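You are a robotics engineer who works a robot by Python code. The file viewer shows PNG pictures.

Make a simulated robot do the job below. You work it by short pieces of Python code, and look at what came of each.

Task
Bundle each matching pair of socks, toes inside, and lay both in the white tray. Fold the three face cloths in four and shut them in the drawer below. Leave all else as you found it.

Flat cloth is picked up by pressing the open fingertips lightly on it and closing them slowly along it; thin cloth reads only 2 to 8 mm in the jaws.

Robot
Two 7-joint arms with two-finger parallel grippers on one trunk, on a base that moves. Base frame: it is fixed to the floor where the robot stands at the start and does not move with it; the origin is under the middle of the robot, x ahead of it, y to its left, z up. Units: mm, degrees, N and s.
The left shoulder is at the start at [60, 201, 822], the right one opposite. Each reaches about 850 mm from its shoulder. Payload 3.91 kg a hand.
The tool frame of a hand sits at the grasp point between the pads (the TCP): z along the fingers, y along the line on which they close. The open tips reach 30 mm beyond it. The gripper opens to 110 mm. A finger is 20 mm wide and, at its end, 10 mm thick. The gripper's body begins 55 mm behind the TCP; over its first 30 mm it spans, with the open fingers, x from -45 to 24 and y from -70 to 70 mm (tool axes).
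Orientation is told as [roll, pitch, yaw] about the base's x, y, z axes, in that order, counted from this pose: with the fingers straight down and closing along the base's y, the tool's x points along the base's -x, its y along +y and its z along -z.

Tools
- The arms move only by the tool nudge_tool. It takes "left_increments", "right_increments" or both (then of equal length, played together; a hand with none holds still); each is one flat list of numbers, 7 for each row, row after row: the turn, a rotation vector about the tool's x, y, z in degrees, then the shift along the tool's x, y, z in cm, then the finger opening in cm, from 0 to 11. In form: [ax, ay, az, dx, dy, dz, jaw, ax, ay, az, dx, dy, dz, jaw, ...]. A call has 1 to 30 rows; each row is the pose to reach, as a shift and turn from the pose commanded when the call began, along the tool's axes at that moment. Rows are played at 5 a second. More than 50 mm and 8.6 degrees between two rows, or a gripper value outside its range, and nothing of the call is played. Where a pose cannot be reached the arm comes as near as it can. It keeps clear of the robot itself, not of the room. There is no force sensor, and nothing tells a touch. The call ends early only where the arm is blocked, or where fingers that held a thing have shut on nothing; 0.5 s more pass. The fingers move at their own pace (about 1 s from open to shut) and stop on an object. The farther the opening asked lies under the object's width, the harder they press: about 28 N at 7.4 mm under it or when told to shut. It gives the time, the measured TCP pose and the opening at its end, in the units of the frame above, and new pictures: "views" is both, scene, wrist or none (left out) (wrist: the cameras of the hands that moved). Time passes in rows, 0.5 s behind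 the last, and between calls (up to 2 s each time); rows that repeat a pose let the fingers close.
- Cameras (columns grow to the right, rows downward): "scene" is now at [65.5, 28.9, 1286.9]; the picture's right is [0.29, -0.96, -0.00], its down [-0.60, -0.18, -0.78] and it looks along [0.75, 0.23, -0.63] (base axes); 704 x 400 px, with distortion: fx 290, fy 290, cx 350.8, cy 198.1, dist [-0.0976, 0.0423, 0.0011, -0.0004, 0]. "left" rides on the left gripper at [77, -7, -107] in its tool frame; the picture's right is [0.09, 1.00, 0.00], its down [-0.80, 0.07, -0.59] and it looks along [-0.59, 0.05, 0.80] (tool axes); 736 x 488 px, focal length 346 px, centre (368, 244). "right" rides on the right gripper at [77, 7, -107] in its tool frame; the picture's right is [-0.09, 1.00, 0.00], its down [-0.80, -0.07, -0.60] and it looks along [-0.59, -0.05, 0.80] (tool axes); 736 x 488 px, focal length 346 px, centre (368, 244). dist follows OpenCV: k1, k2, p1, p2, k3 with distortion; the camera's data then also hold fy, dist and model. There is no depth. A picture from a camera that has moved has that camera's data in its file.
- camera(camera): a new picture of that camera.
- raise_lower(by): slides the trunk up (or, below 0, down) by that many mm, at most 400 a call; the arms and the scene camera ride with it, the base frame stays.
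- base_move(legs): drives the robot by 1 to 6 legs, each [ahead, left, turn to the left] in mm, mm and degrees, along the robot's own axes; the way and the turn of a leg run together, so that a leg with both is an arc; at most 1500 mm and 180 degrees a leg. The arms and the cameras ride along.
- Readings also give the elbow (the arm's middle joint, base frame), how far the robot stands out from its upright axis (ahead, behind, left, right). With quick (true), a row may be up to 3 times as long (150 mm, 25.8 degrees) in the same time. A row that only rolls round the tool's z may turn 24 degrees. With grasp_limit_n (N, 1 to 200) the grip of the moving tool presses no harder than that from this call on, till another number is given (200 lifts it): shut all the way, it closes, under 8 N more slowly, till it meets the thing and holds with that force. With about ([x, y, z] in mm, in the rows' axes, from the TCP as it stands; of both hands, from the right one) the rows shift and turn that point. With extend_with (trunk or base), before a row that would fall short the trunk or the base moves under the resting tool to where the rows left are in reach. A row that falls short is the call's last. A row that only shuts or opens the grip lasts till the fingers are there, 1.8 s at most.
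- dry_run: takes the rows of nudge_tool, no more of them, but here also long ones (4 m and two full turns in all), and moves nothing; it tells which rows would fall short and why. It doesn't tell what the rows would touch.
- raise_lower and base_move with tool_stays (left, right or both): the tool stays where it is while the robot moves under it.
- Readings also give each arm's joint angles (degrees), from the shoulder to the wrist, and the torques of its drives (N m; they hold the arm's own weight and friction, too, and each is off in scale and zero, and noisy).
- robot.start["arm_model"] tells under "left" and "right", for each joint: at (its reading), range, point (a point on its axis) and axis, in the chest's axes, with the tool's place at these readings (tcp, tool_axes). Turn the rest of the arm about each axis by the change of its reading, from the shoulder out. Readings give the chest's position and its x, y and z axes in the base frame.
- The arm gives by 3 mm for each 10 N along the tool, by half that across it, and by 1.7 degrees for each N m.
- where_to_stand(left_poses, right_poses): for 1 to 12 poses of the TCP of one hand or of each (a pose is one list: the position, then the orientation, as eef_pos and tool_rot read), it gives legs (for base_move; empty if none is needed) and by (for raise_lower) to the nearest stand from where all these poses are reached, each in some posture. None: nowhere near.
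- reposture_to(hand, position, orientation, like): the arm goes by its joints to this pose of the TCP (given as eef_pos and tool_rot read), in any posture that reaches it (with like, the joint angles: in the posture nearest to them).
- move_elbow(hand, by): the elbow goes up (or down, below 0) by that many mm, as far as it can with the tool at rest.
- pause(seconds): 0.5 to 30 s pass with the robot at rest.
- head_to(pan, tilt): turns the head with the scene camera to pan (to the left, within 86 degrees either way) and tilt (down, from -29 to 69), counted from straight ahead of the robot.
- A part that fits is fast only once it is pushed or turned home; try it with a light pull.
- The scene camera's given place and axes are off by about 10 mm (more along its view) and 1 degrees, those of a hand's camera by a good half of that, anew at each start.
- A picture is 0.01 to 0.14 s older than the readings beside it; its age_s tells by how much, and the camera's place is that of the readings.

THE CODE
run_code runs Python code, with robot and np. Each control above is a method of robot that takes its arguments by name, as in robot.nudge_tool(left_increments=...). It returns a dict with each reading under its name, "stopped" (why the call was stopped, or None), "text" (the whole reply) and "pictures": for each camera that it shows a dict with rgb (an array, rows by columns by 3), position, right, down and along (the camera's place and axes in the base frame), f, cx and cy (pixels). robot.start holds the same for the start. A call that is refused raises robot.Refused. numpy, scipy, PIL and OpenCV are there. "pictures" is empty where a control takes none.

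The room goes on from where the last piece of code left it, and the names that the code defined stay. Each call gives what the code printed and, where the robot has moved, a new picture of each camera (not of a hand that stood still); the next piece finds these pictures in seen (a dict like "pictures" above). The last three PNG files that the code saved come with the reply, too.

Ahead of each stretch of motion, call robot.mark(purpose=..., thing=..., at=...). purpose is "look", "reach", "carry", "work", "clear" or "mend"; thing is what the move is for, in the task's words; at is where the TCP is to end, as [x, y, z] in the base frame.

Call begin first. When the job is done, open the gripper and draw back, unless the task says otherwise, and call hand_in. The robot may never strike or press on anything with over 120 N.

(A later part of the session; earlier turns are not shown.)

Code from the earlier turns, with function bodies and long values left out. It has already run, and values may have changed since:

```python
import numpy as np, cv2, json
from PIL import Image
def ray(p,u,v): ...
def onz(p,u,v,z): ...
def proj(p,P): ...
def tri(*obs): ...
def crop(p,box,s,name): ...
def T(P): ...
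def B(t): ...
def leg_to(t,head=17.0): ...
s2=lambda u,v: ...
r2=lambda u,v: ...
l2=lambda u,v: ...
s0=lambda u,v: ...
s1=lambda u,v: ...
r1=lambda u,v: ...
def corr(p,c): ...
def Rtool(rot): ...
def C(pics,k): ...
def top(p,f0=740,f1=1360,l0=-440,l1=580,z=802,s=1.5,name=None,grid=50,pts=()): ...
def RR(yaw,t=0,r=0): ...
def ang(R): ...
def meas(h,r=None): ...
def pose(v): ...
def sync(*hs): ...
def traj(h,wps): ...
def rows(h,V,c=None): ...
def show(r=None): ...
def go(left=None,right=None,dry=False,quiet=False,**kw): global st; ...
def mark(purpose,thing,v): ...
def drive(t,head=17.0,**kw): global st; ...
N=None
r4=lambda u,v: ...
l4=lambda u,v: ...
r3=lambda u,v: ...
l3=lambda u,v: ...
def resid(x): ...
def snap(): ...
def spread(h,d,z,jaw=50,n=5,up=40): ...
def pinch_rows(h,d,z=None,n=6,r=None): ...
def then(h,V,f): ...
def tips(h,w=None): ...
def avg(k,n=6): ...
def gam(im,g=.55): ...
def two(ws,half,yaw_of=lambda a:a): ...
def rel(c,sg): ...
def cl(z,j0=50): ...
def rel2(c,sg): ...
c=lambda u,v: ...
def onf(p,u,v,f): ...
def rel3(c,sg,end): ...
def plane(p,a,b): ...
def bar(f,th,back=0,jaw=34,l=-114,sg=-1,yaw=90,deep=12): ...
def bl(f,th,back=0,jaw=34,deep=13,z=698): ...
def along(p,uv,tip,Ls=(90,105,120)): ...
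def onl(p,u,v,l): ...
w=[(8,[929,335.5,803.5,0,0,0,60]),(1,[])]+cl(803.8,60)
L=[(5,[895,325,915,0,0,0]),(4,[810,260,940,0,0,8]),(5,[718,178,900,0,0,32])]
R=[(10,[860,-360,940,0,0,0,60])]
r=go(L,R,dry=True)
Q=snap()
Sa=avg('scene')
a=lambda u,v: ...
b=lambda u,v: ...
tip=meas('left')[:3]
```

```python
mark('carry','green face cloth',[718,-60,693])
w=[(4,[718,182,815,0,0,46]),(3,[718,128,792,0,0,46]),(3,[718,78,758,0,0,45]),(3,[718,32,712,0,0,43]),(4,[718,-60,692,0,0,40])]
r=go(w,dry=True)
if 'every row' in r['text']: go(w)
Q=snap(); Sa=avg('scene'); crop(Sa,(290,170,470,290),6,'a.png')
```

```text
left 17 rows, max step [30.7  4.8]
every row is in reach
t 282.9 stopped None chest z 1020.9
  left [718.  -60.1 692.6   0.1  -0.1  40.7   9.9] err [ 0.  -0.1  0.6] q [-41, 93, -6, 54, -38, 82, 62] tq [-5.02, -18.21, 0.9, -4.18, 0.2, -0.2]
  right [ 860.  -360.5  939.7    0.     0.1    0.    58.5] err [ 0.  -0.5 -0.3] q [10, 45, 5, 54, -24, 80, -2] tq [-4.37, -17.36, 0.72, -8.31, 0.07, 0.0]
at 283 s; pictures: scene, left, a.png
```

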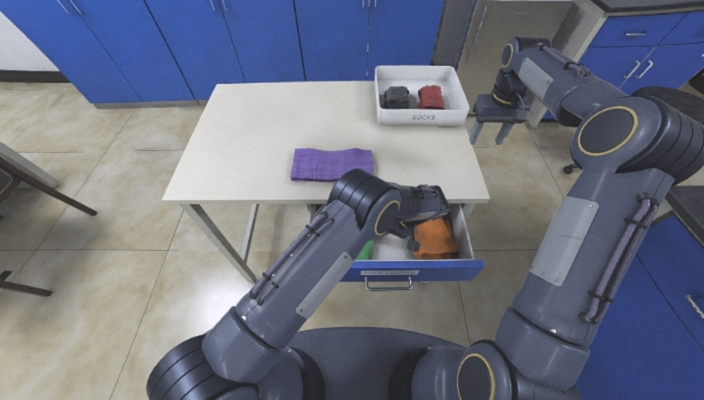

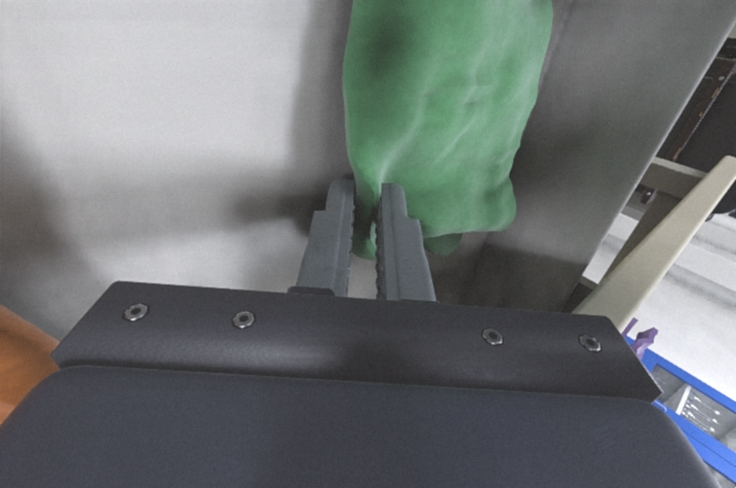

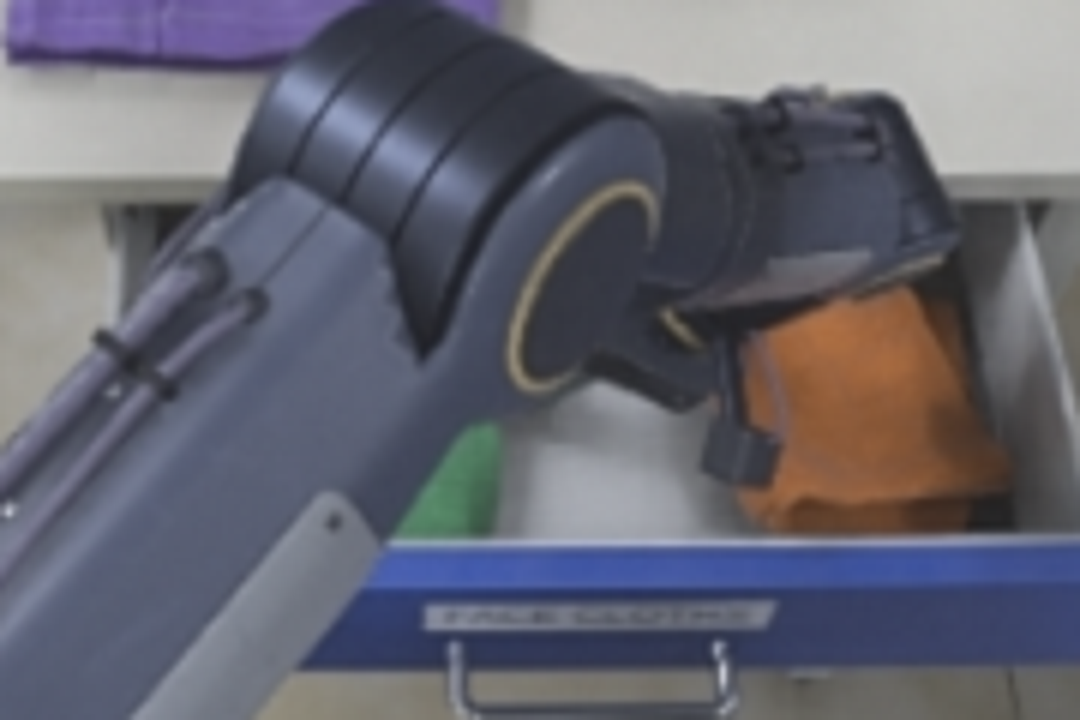

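```python
Image.fromarray(np.hstack([top(Q['left'],610,800,-120,110,z=z,s=3.2,grid=20) for z in (686,702)])).save('a.png')
```

```text
at 283 s; pictures: a.png
```

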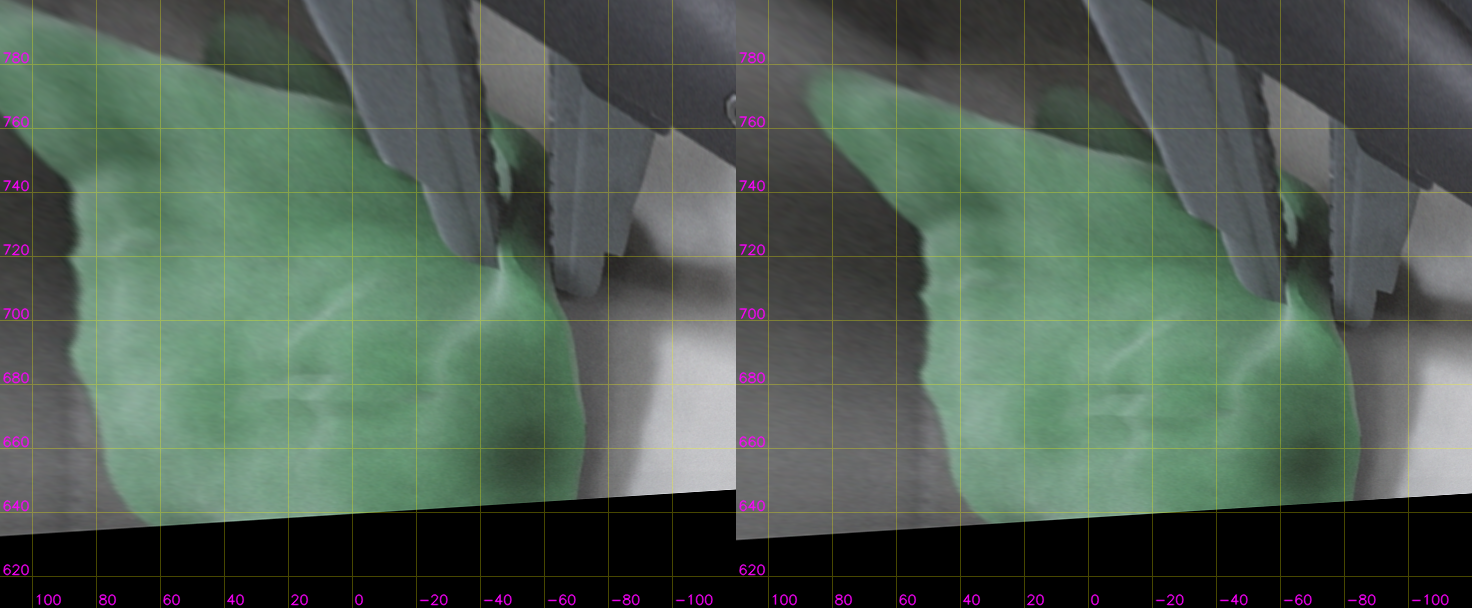

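```python
mark('carry','green face cloth',[722,-138,690])
go([(5,[722,-136,690,0,0,36])],quiet=True)
mark('clear','green face cloth',[725,-60,880])
go([(2,[722,-126,698,0,0,36,36]),(1,[]),(3,[722,-160,712,0,0,34,36]),(4,[718,-160,780,0,0,16,42]),(6,[725,-70,870,0,0,0,60])])
Q=snap(); Sa=avg('scene'); crop(Sa,(330,190,470,280),8,'a.png'); top(Q['left'],600,820,-345,0,z=692,s=3.5,grid=20,name='b.png');None
```

```text
t 288.6 stopped None chest z 1021.8
  left [725.1 -70.4 869.9  -0.1   0.2  -0.1  58.8] err [ 0.1 -0.4 -0.1] q [-27, 51, 9, 84, -28, 60, 50] tq [-4.14, -15.95, 2.55, -4.73, 0.12, 0.03]
  right [ 860.1 -360.5  940.4    0.     0.1    0.    58.5] err [ 0.1 -0.5  0.4] q [10, 45, 5, 54, -24, 80, -2] tq [-4.14, -17.84, 0.91, -7.87, 0.02, -0.02]
at 289 s; pictures: scene, left, a.png, b.png
```

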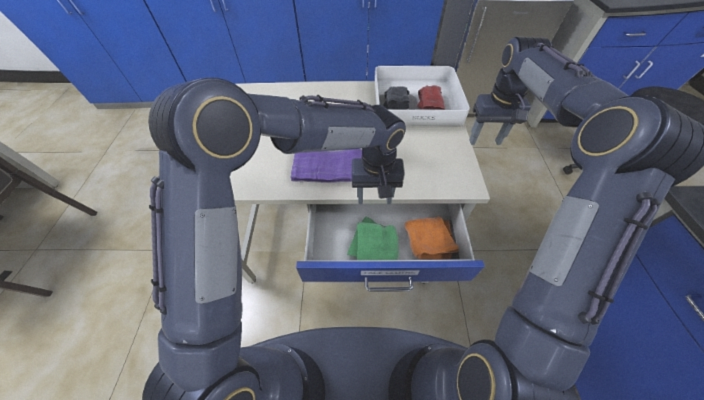

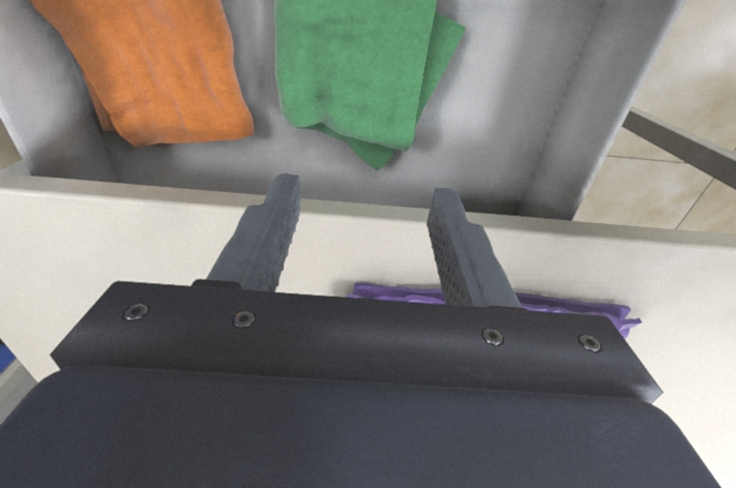

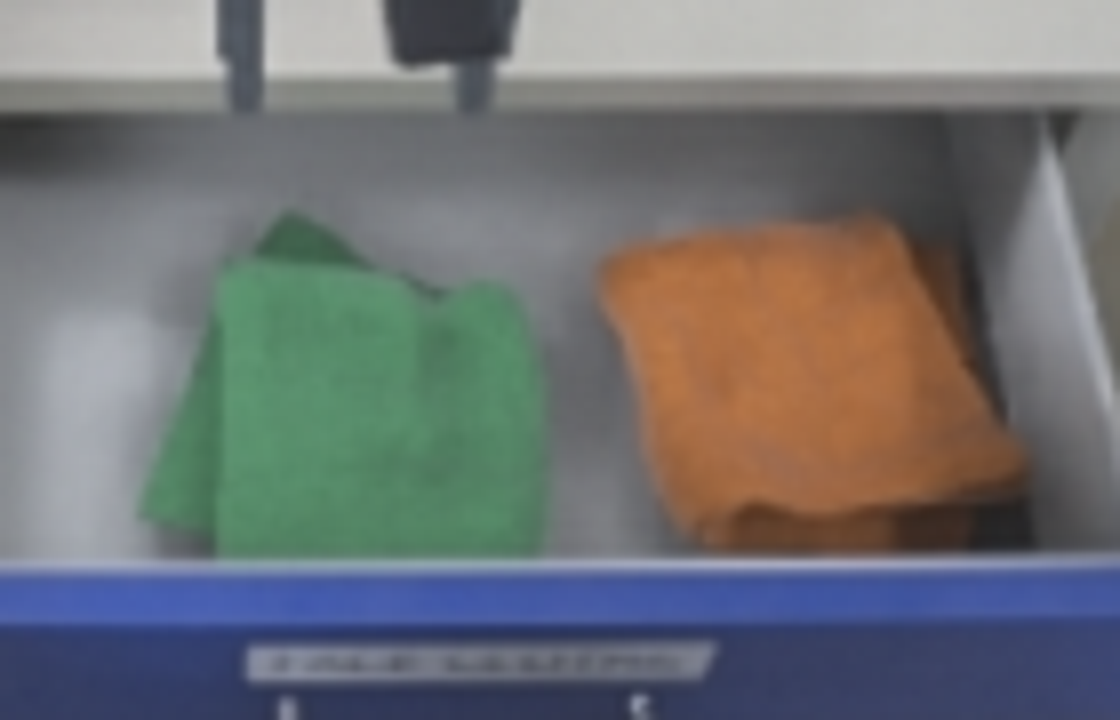

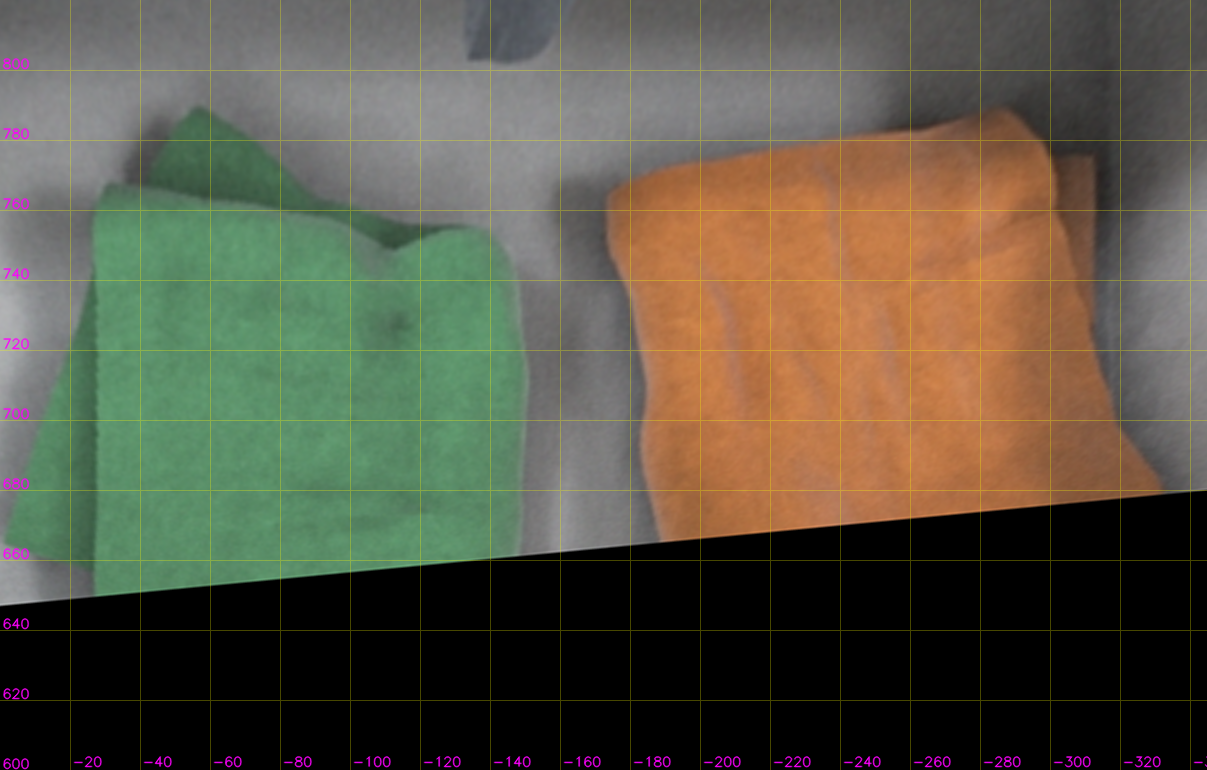

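```python
Q8=Q; Sa8=Sa
mark('mend','green face cloth',[698,-48,760])
go([(7,[692,-48,765,0,0,0,46])])
Q=snap(); top(Q['left'],600,820,-190,50,z=692,s=4,grid=20,name='a.png',pts=tips('left'));None
```

```text
t 290.4 stopped None chest z 1020.9
  left [691.8 -48.  765.   -0.1  -0.1   0.1  45.8] err [-0.2 -0.   0. ] q [-25, 58, 5, 95, -34, 42, 56] tq [-3.94, -14.88, 1.88, -3.34, 0.05, -0.15]
  right [ 860.1 -360.6  940.5    0.     0.1    0.    58.5] err [ 0.1 -0.6  0.5] q [10, 45, 5, 54, -24, 80, -2] tq [-4.69, -17.56, 0.99, -7.93, 0.09, -0.11]
at 290 s; pictures: scene, left, a.png
```

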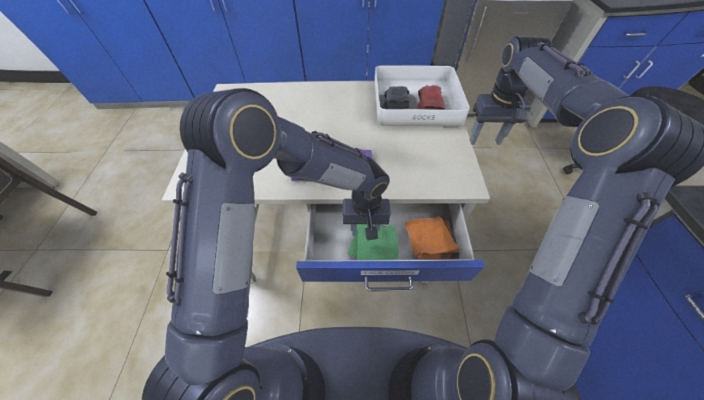

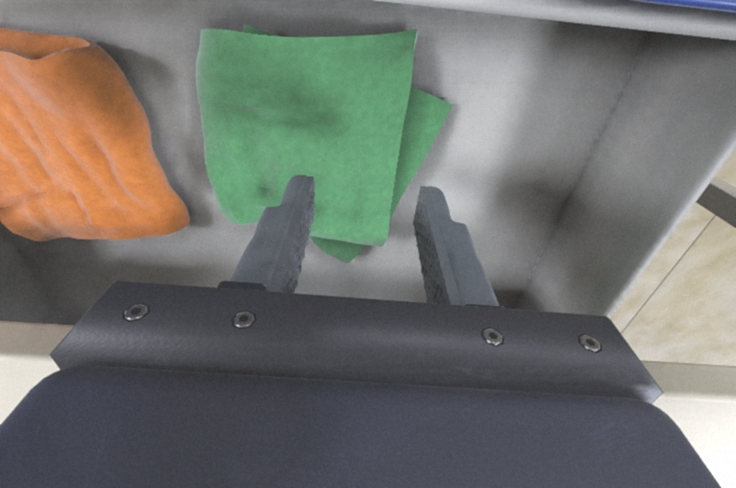

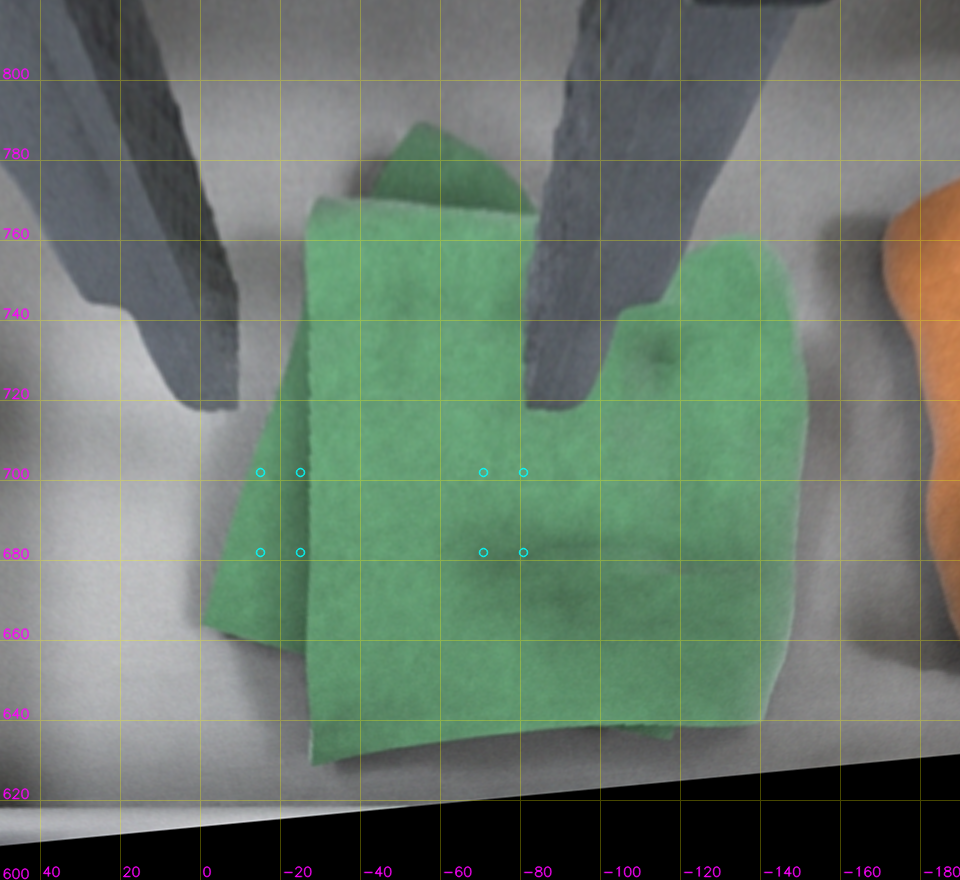

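```python
Q9=Q
mark('mend','orange face cloth',[700,-275,790])
w=[(5,[740,-310,900,5,0,0,50]),(6,[695,-275,790,12,0,0,46])]
r=go(right=w,dry=True)
if 'every row' in r['text']: go(right=w)
Q=snap(); crop(Q['right'],(430,0,736,330),3,'a.png'); crop(Q['right'],(200,0,520,300),3,'b.png')
```

```text
right 11 rows, max step [36.4  1.5]
every row is in reach
t 293.2 stopped None chest z 1021.4
  left [691.9 -47.5 765.   -0.1  -0.1   0.1  45.8] err [-0.1  0.5  0. ] q [-25, 58, 5, 95, -34, 42, 56] tq [-4.3, -15.28, 2.52, -3.62, 0.1, -0.07]
  right [ 694.8 -275.1  790.6   12.    -0.    -0.2   45.5] err [-0.2 -0.1  0.6] q [9, 36, 3, 108, -36, 39, 10] tq [-3.3, -13.33, 1.39, -5.14, 0.11, 0.01]
at 293 s; pictures: scene, right, a.png, b.png
```

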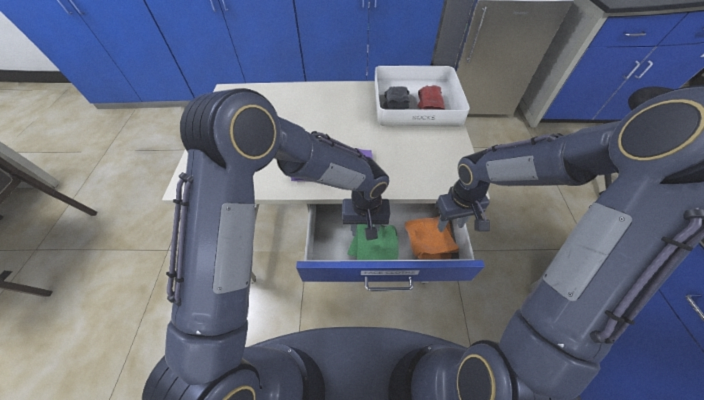

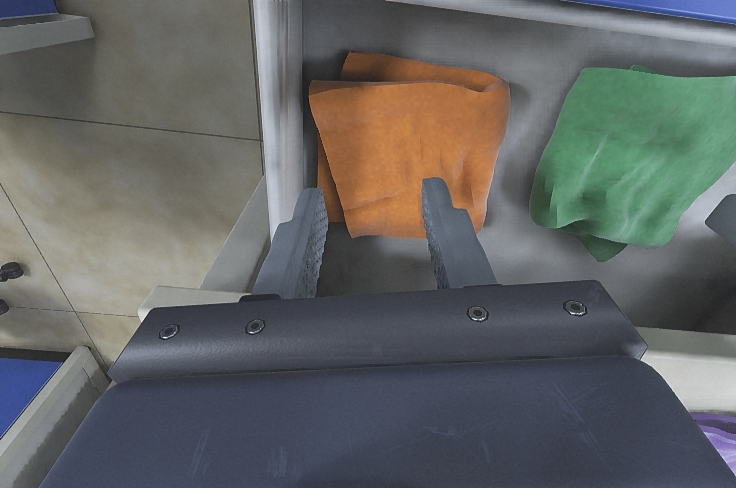

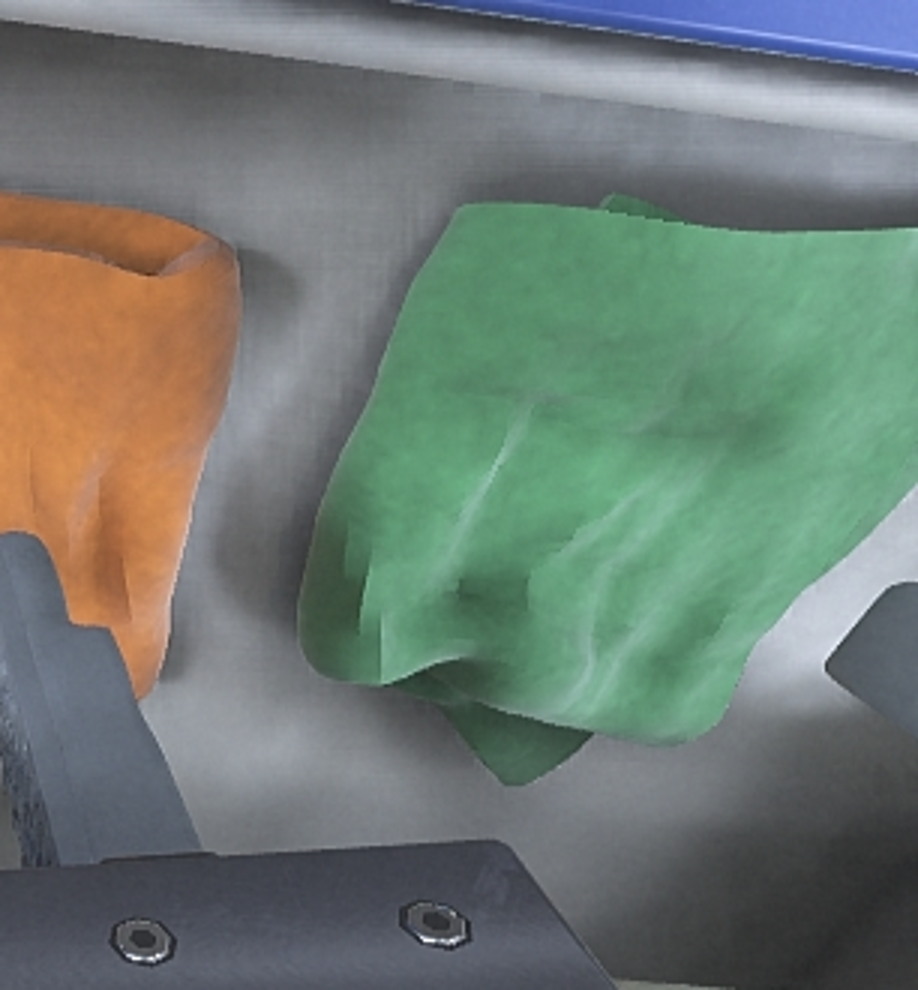

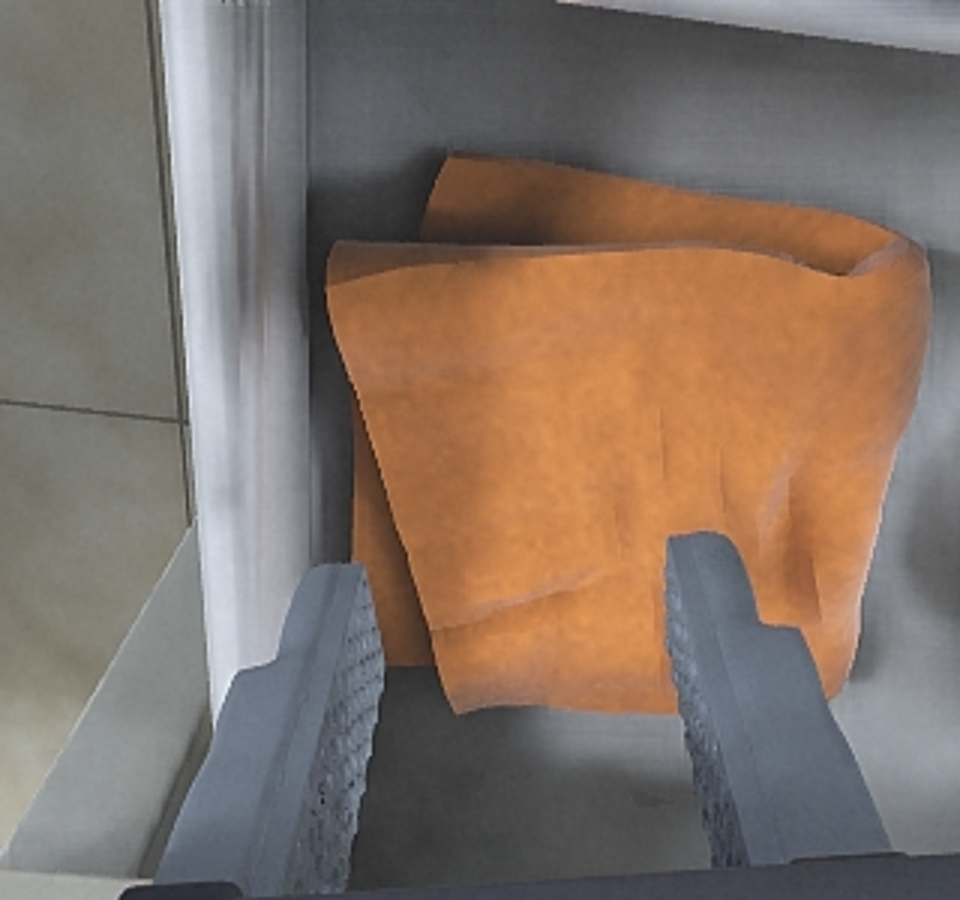

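```python
def edge3d(pa,uvs,pb,poly):
    """points uvs on an edge in picture pa; poly = same edge in picture pb"""
    poly=np.array(poly,float); out=[]
    for uv in uvs:
        best=None
        for z in np.arange(678,730,.25):
            X=onz(pa,*uv,z); q=proj(pb,X)[0]; d=1e9
            for A,Bq in zip(poly[:-1],poly[1:]):
                t=np.clip((q-A)@(Bq-A)/((Bq-A)@(Bq-A)),0,1); d=min(d,np.linalg.norm(A+t*(Bq-A)-q))
            if best is None or d<best[0]: best=(d,T(X))
        out.append(np.r_[best[1],best[0]])
    return np.array(out)
ca=lambda u,v:(430+u/3-.5,v/3-.5); cb=lambda u,v:(200+u/3-.5,v/3-.5)
gp=[proj(Q9['left'],B([f,l,692]))[0] for f,l in [(629,-28),(660,-26.5),(700,-27.5),(730,-27.3),(755,-26),(769,-28)]]
print(edge3d(Q['right'],[ca(916,492),ca(860,545),ca(800,595),ca(750,652),ca(727,712)],Q9['left'],gp))
print('lower far corner',[T(tri((Q['right'],*ca(515,785)),(Q9['left'],348,261))[0])])
# orange: top edge in the earlier right picture (from lf -193)
pR=corr({**Q['right']},np.zeros(6))
print(edge3d(Q['right'],[cb(328,290),cb(355,390),cb(385,490),cb(410,560),cb(432,630),cb(456,712)],Q8['left'],[(33,0),(55,25),(80,62),(92,88),(105,108),(115,132),(135,147)]))
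top(Q['right'],610,810,-345,-150,z=695,s=4.5,grid=20,name='a.png',pts=tips('right')); crop(Q8['left'],(0,0,280,170),4,'b.png')
```

```text
[[682.8 -29.4 709.    0.2]
 [697.5 -29.1 706.    0.2]
 [713.9 -28.4 701.    0.1]
 [731.9 -27.9 699.2   0. ]
 [747.4 -27.8 704.8   0. ]]
lower far corner [array([790.9, -54.1, 687.8])]
[[ 674.6 -318.1  703.5    5. ]
 [ 695.9 -312.2  701.     0. ]
 [ 719.2 -304.5  700.5    0. ]
 [ 733.  -297.1  708.     0. ]
 [ 750.7 -290.4  710.     0. ]
 [ 774.9 -282.3  710.2    0. ]]
at 293 s; pictures: a.png, b.png
```

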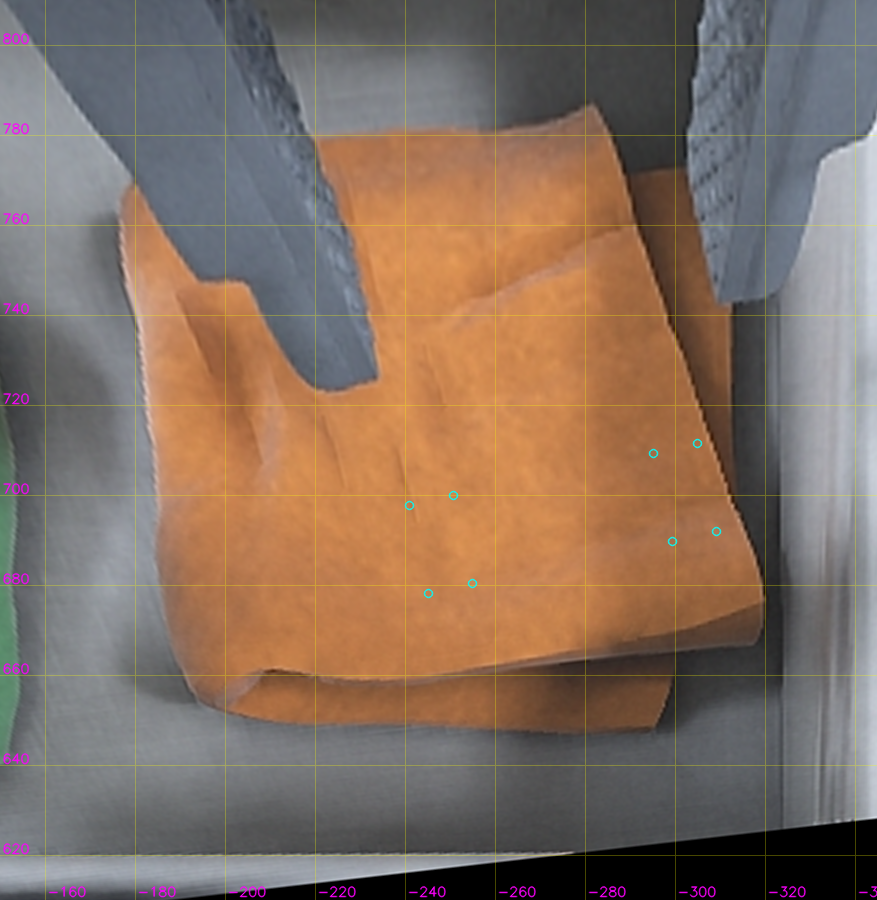

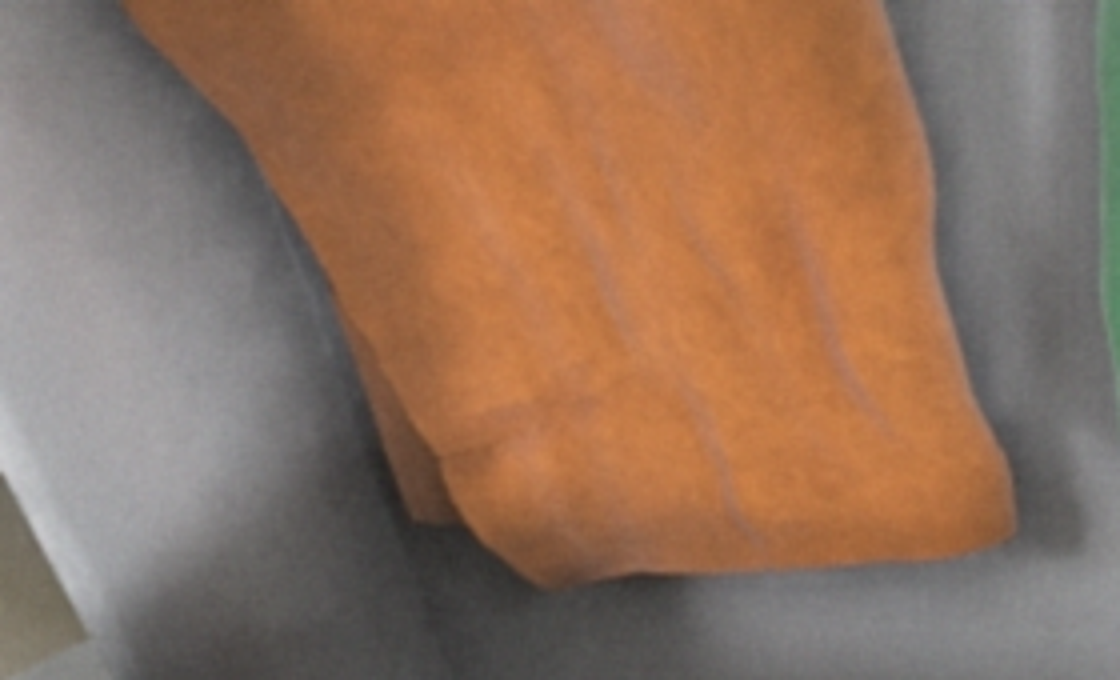

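```python
mark('mend','green face cloth',[693,-64,691])
V=traj('left',[(3,[693,-45,725,0,0,-2,48]),(4,[693,-45,690.6,0,0,-2,48]),(1,[])])
V=then('left',V,lambda:pinch_rows('left',(0,-18),z=690.8,r=-2,n=6))
go(V)
Q=snap(); crop(Q['right'],(430,0,736,330),2.5,'a.png')
```

```text
t 296.7 stopped None chest z 1021.4
  left [693.7 -61.9 692.7   0.1  -0.   -1.8  11.6] err [0.7 1.1 1.9] q [-25, 68, 2, 92, -35, 33, 58] tq [-4.68, -14.26, 2.23, -2.43, 0.24, -0.54]
  right [ 694.9 -275.1  790.9   11.9   -0.    -0.2   45.5] err [-0.1 -0.1  0.9] q [9, 36, 3, 108, -36, 39, 10] tq [-2.94, -12.53, 1.13, -5.27, 0.06, -0.04]
at 297 s; pictures: scene, left, a.png
```

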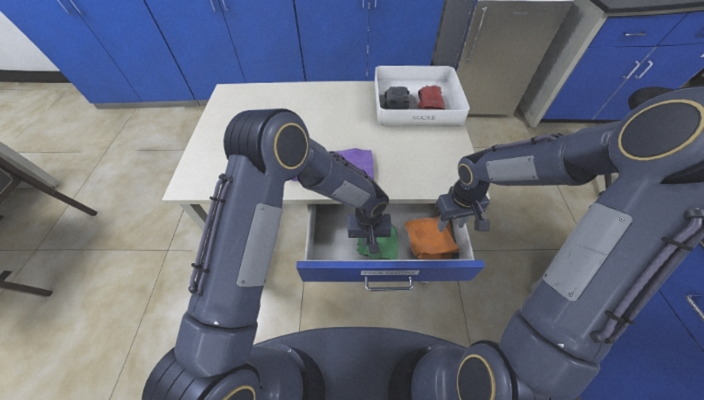

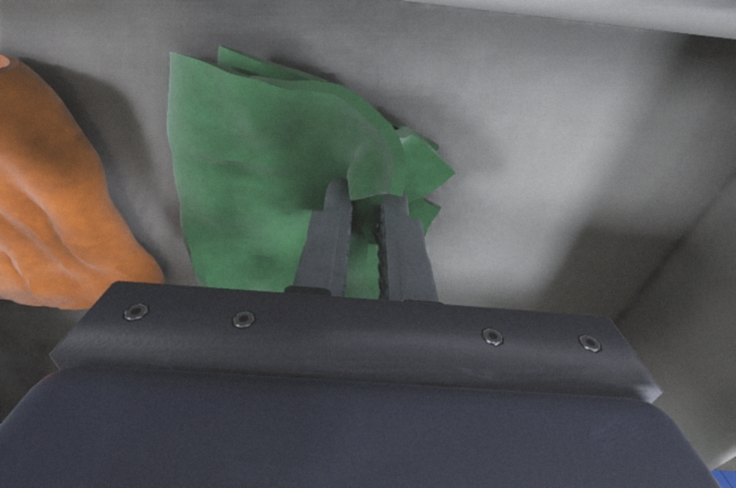

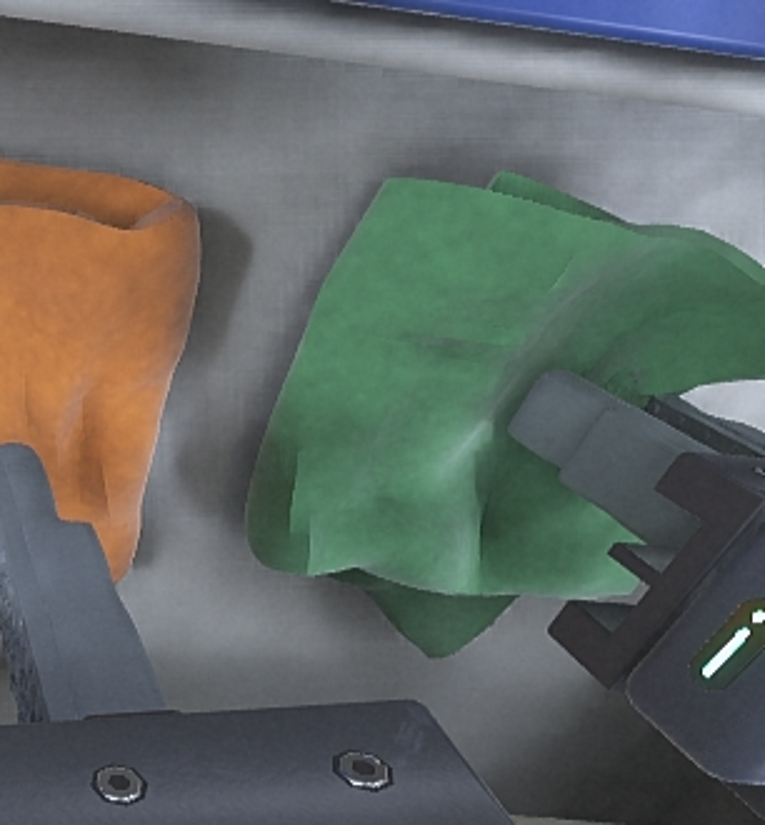

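```python
La=avg('left'); Sa=avg('scene')
print(proj(La,[B([665,-1,688]),B([629,-28,700]),B([720,-22,688])]))
Image.fromarray(gam(La['rgb'][20:310,150:530],.6)).resize((1330,1015),Image.BICUBIC).save('a.png')
crop(Sa,(335,205,415,270),12,'b.png')
```

```text
[[516.2 150.4]
 [485.2  50.5]
 [438.7 248.6]]
at 297 s; pictures: a.png, b.png
```

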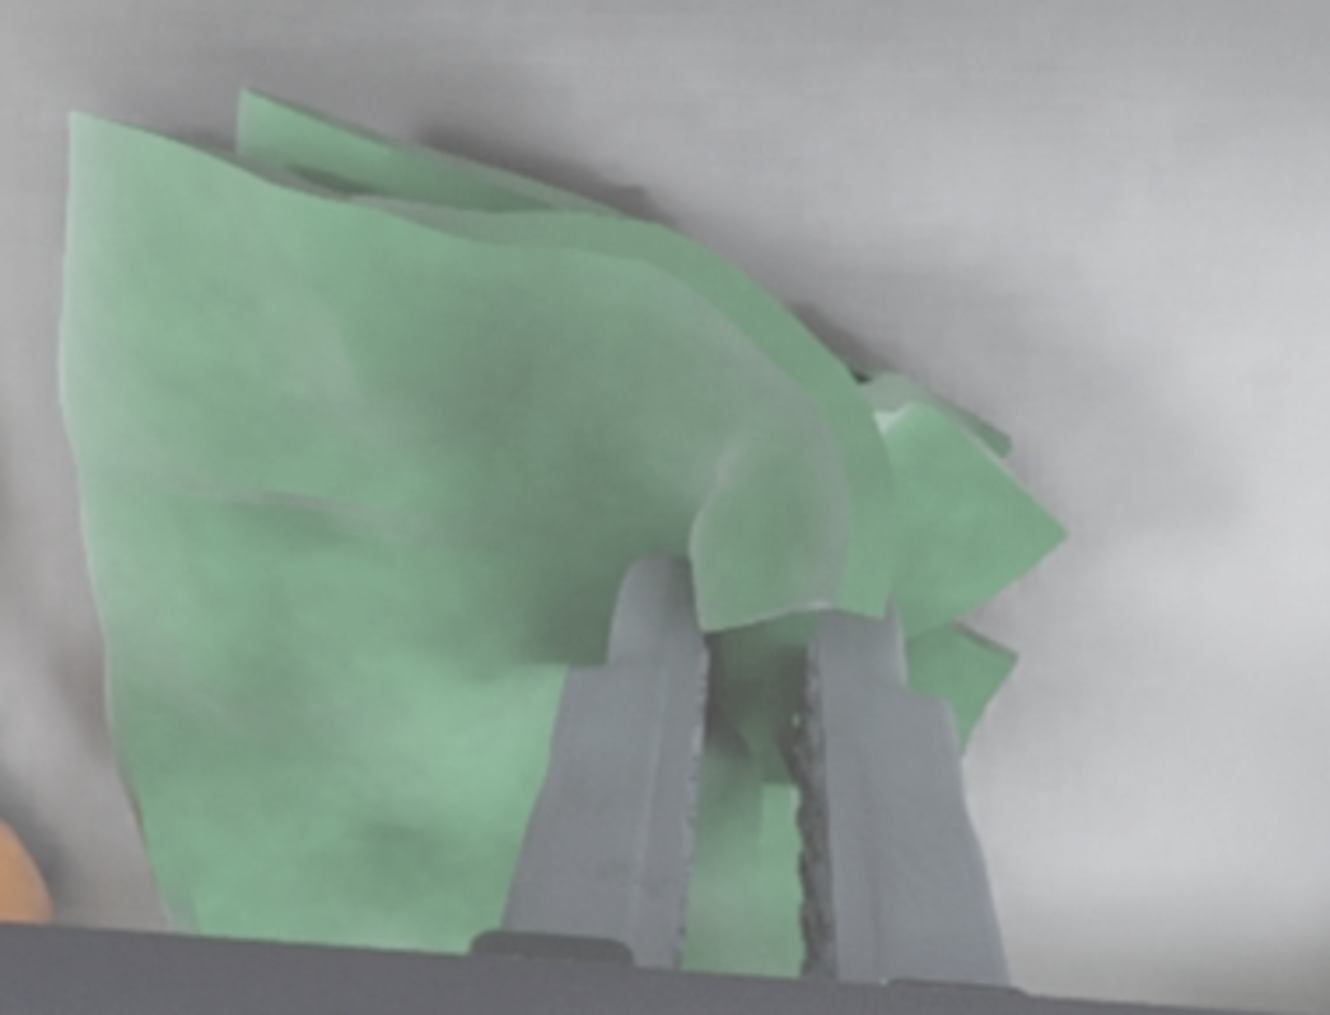

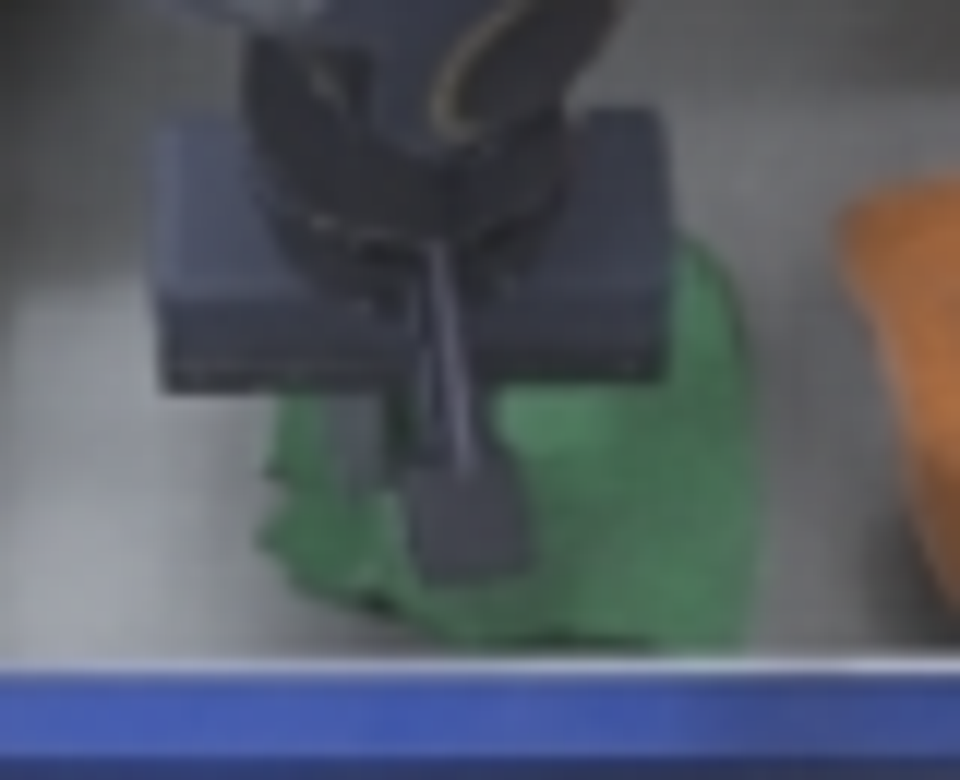

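```python
mark('mend','green face cloth',[693,-60,708])
go([(1,[693,-63,692.5,0,0,-2,21]),(1,[]),(3,[693,-61,708,0,0,0,21]),(1,[N,N,N,N,N,N,0])])
La=avg('left'); Image.fromarray(gam(La['rgb'][20:310,150:530],.6)).resize((1140,870),Image.BICUBIC).save('a.png')
```

```text
t 298.9 stopped None chest z 1021.4
  left [692.9 -60.7 708.    0.1  -0.2   0.1   3.1] err [-0.1  0.3  0. ] q [-26, 66, 2, 92, -35, 37, 58] tq [-4.31, -15.79, 1.65, -2.8, 0.03, -0.14]
  right [ 694.9 -275.2  790.8   11.9   -0.    -0.1   45.5] err [-0.1 -0.2  0.8] q [9, 36, 3, 108, -36, 39, 10] tq [-3.51, -12.88, 1.09, -5.35, 0.05, -0.09]
at 299 s; pictures: scene, left, a.png
```

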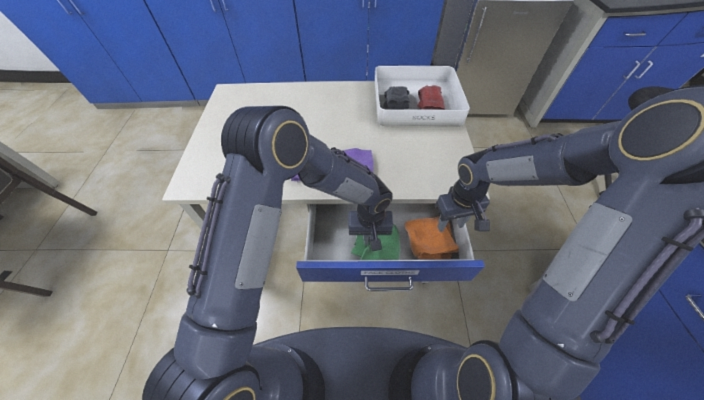

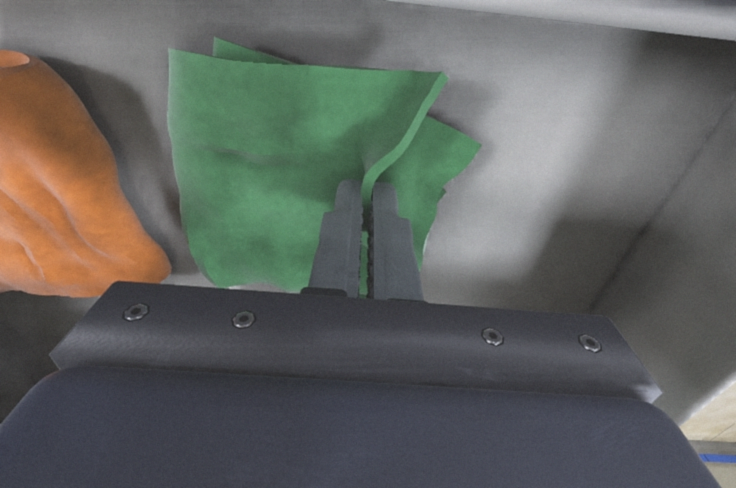

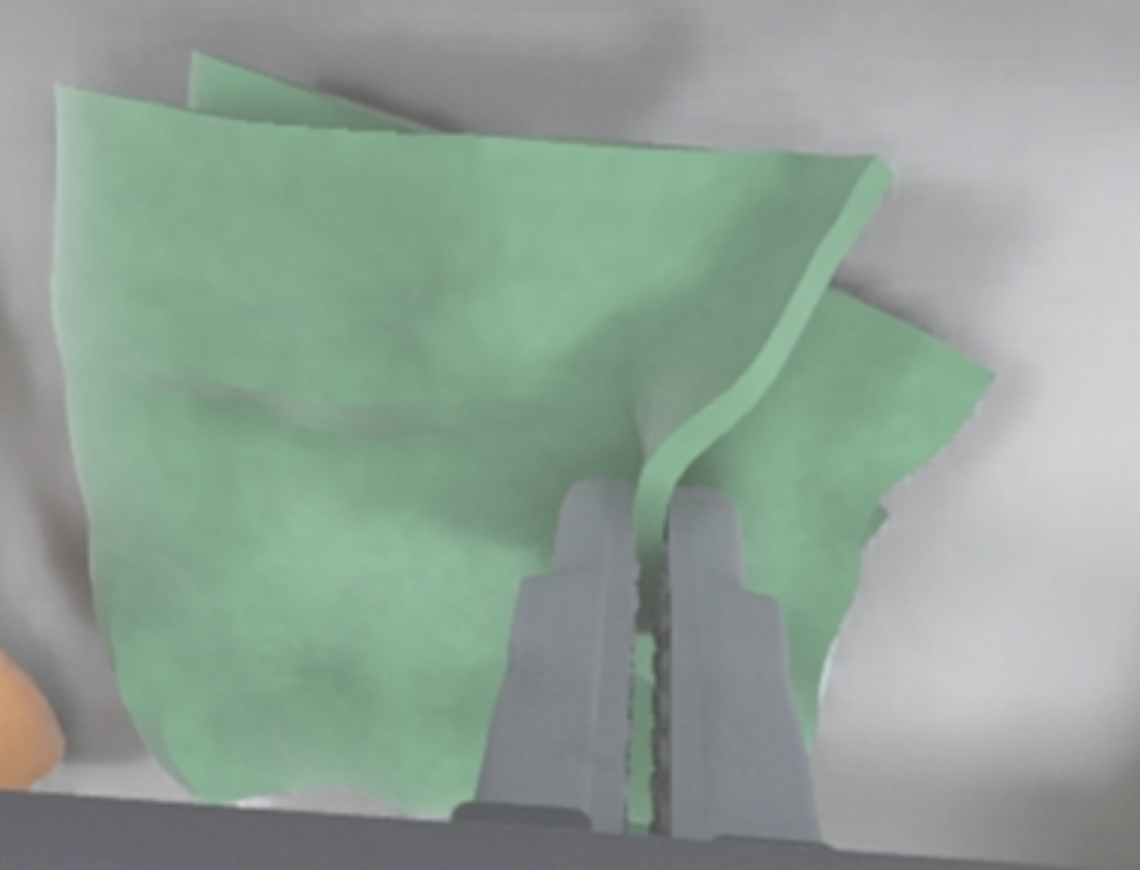

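```python
mark('mend','green face cloth',[705,-72,745])
go([(5,[705,-72,745,-6,0,0])])
La=avg('left'); Ra=avg('right'); Sa=avg('scene')
Image.fromarray(gam(La['rgb'][0:310,150:550],.6)).resize((1200,930),Image.BICUBIC).save('a.png')
crop(Sa,(335,205,415,270),11,'b.png'); crop(Ra,(480,30,736,300),3,'c.png')
```

```text
t 300.5 stopped None chest z 1021.4
  left [704.7 -71.7 745.4  -6.   -0.    0.    3. ] err [-0.3  0.3  0.4] q [-26, 63, 6, 89, -34, 43, 51] tq [-5.09, -16.59, 2.04, -3.46, 0.04, -0.15]
  right [ 694.9 -275.2  790.8   11.9   -0.    -0.1   45.5] err [-0.1 -0.2  0.8] q [9, 36, 3, 108, -36, 39, 10] tq [-3.39, -12.95, 0.9, -4.77, 0.04, -0.07]
at 301 s; pictures: scene, left, a.png, b.png, c.png
```

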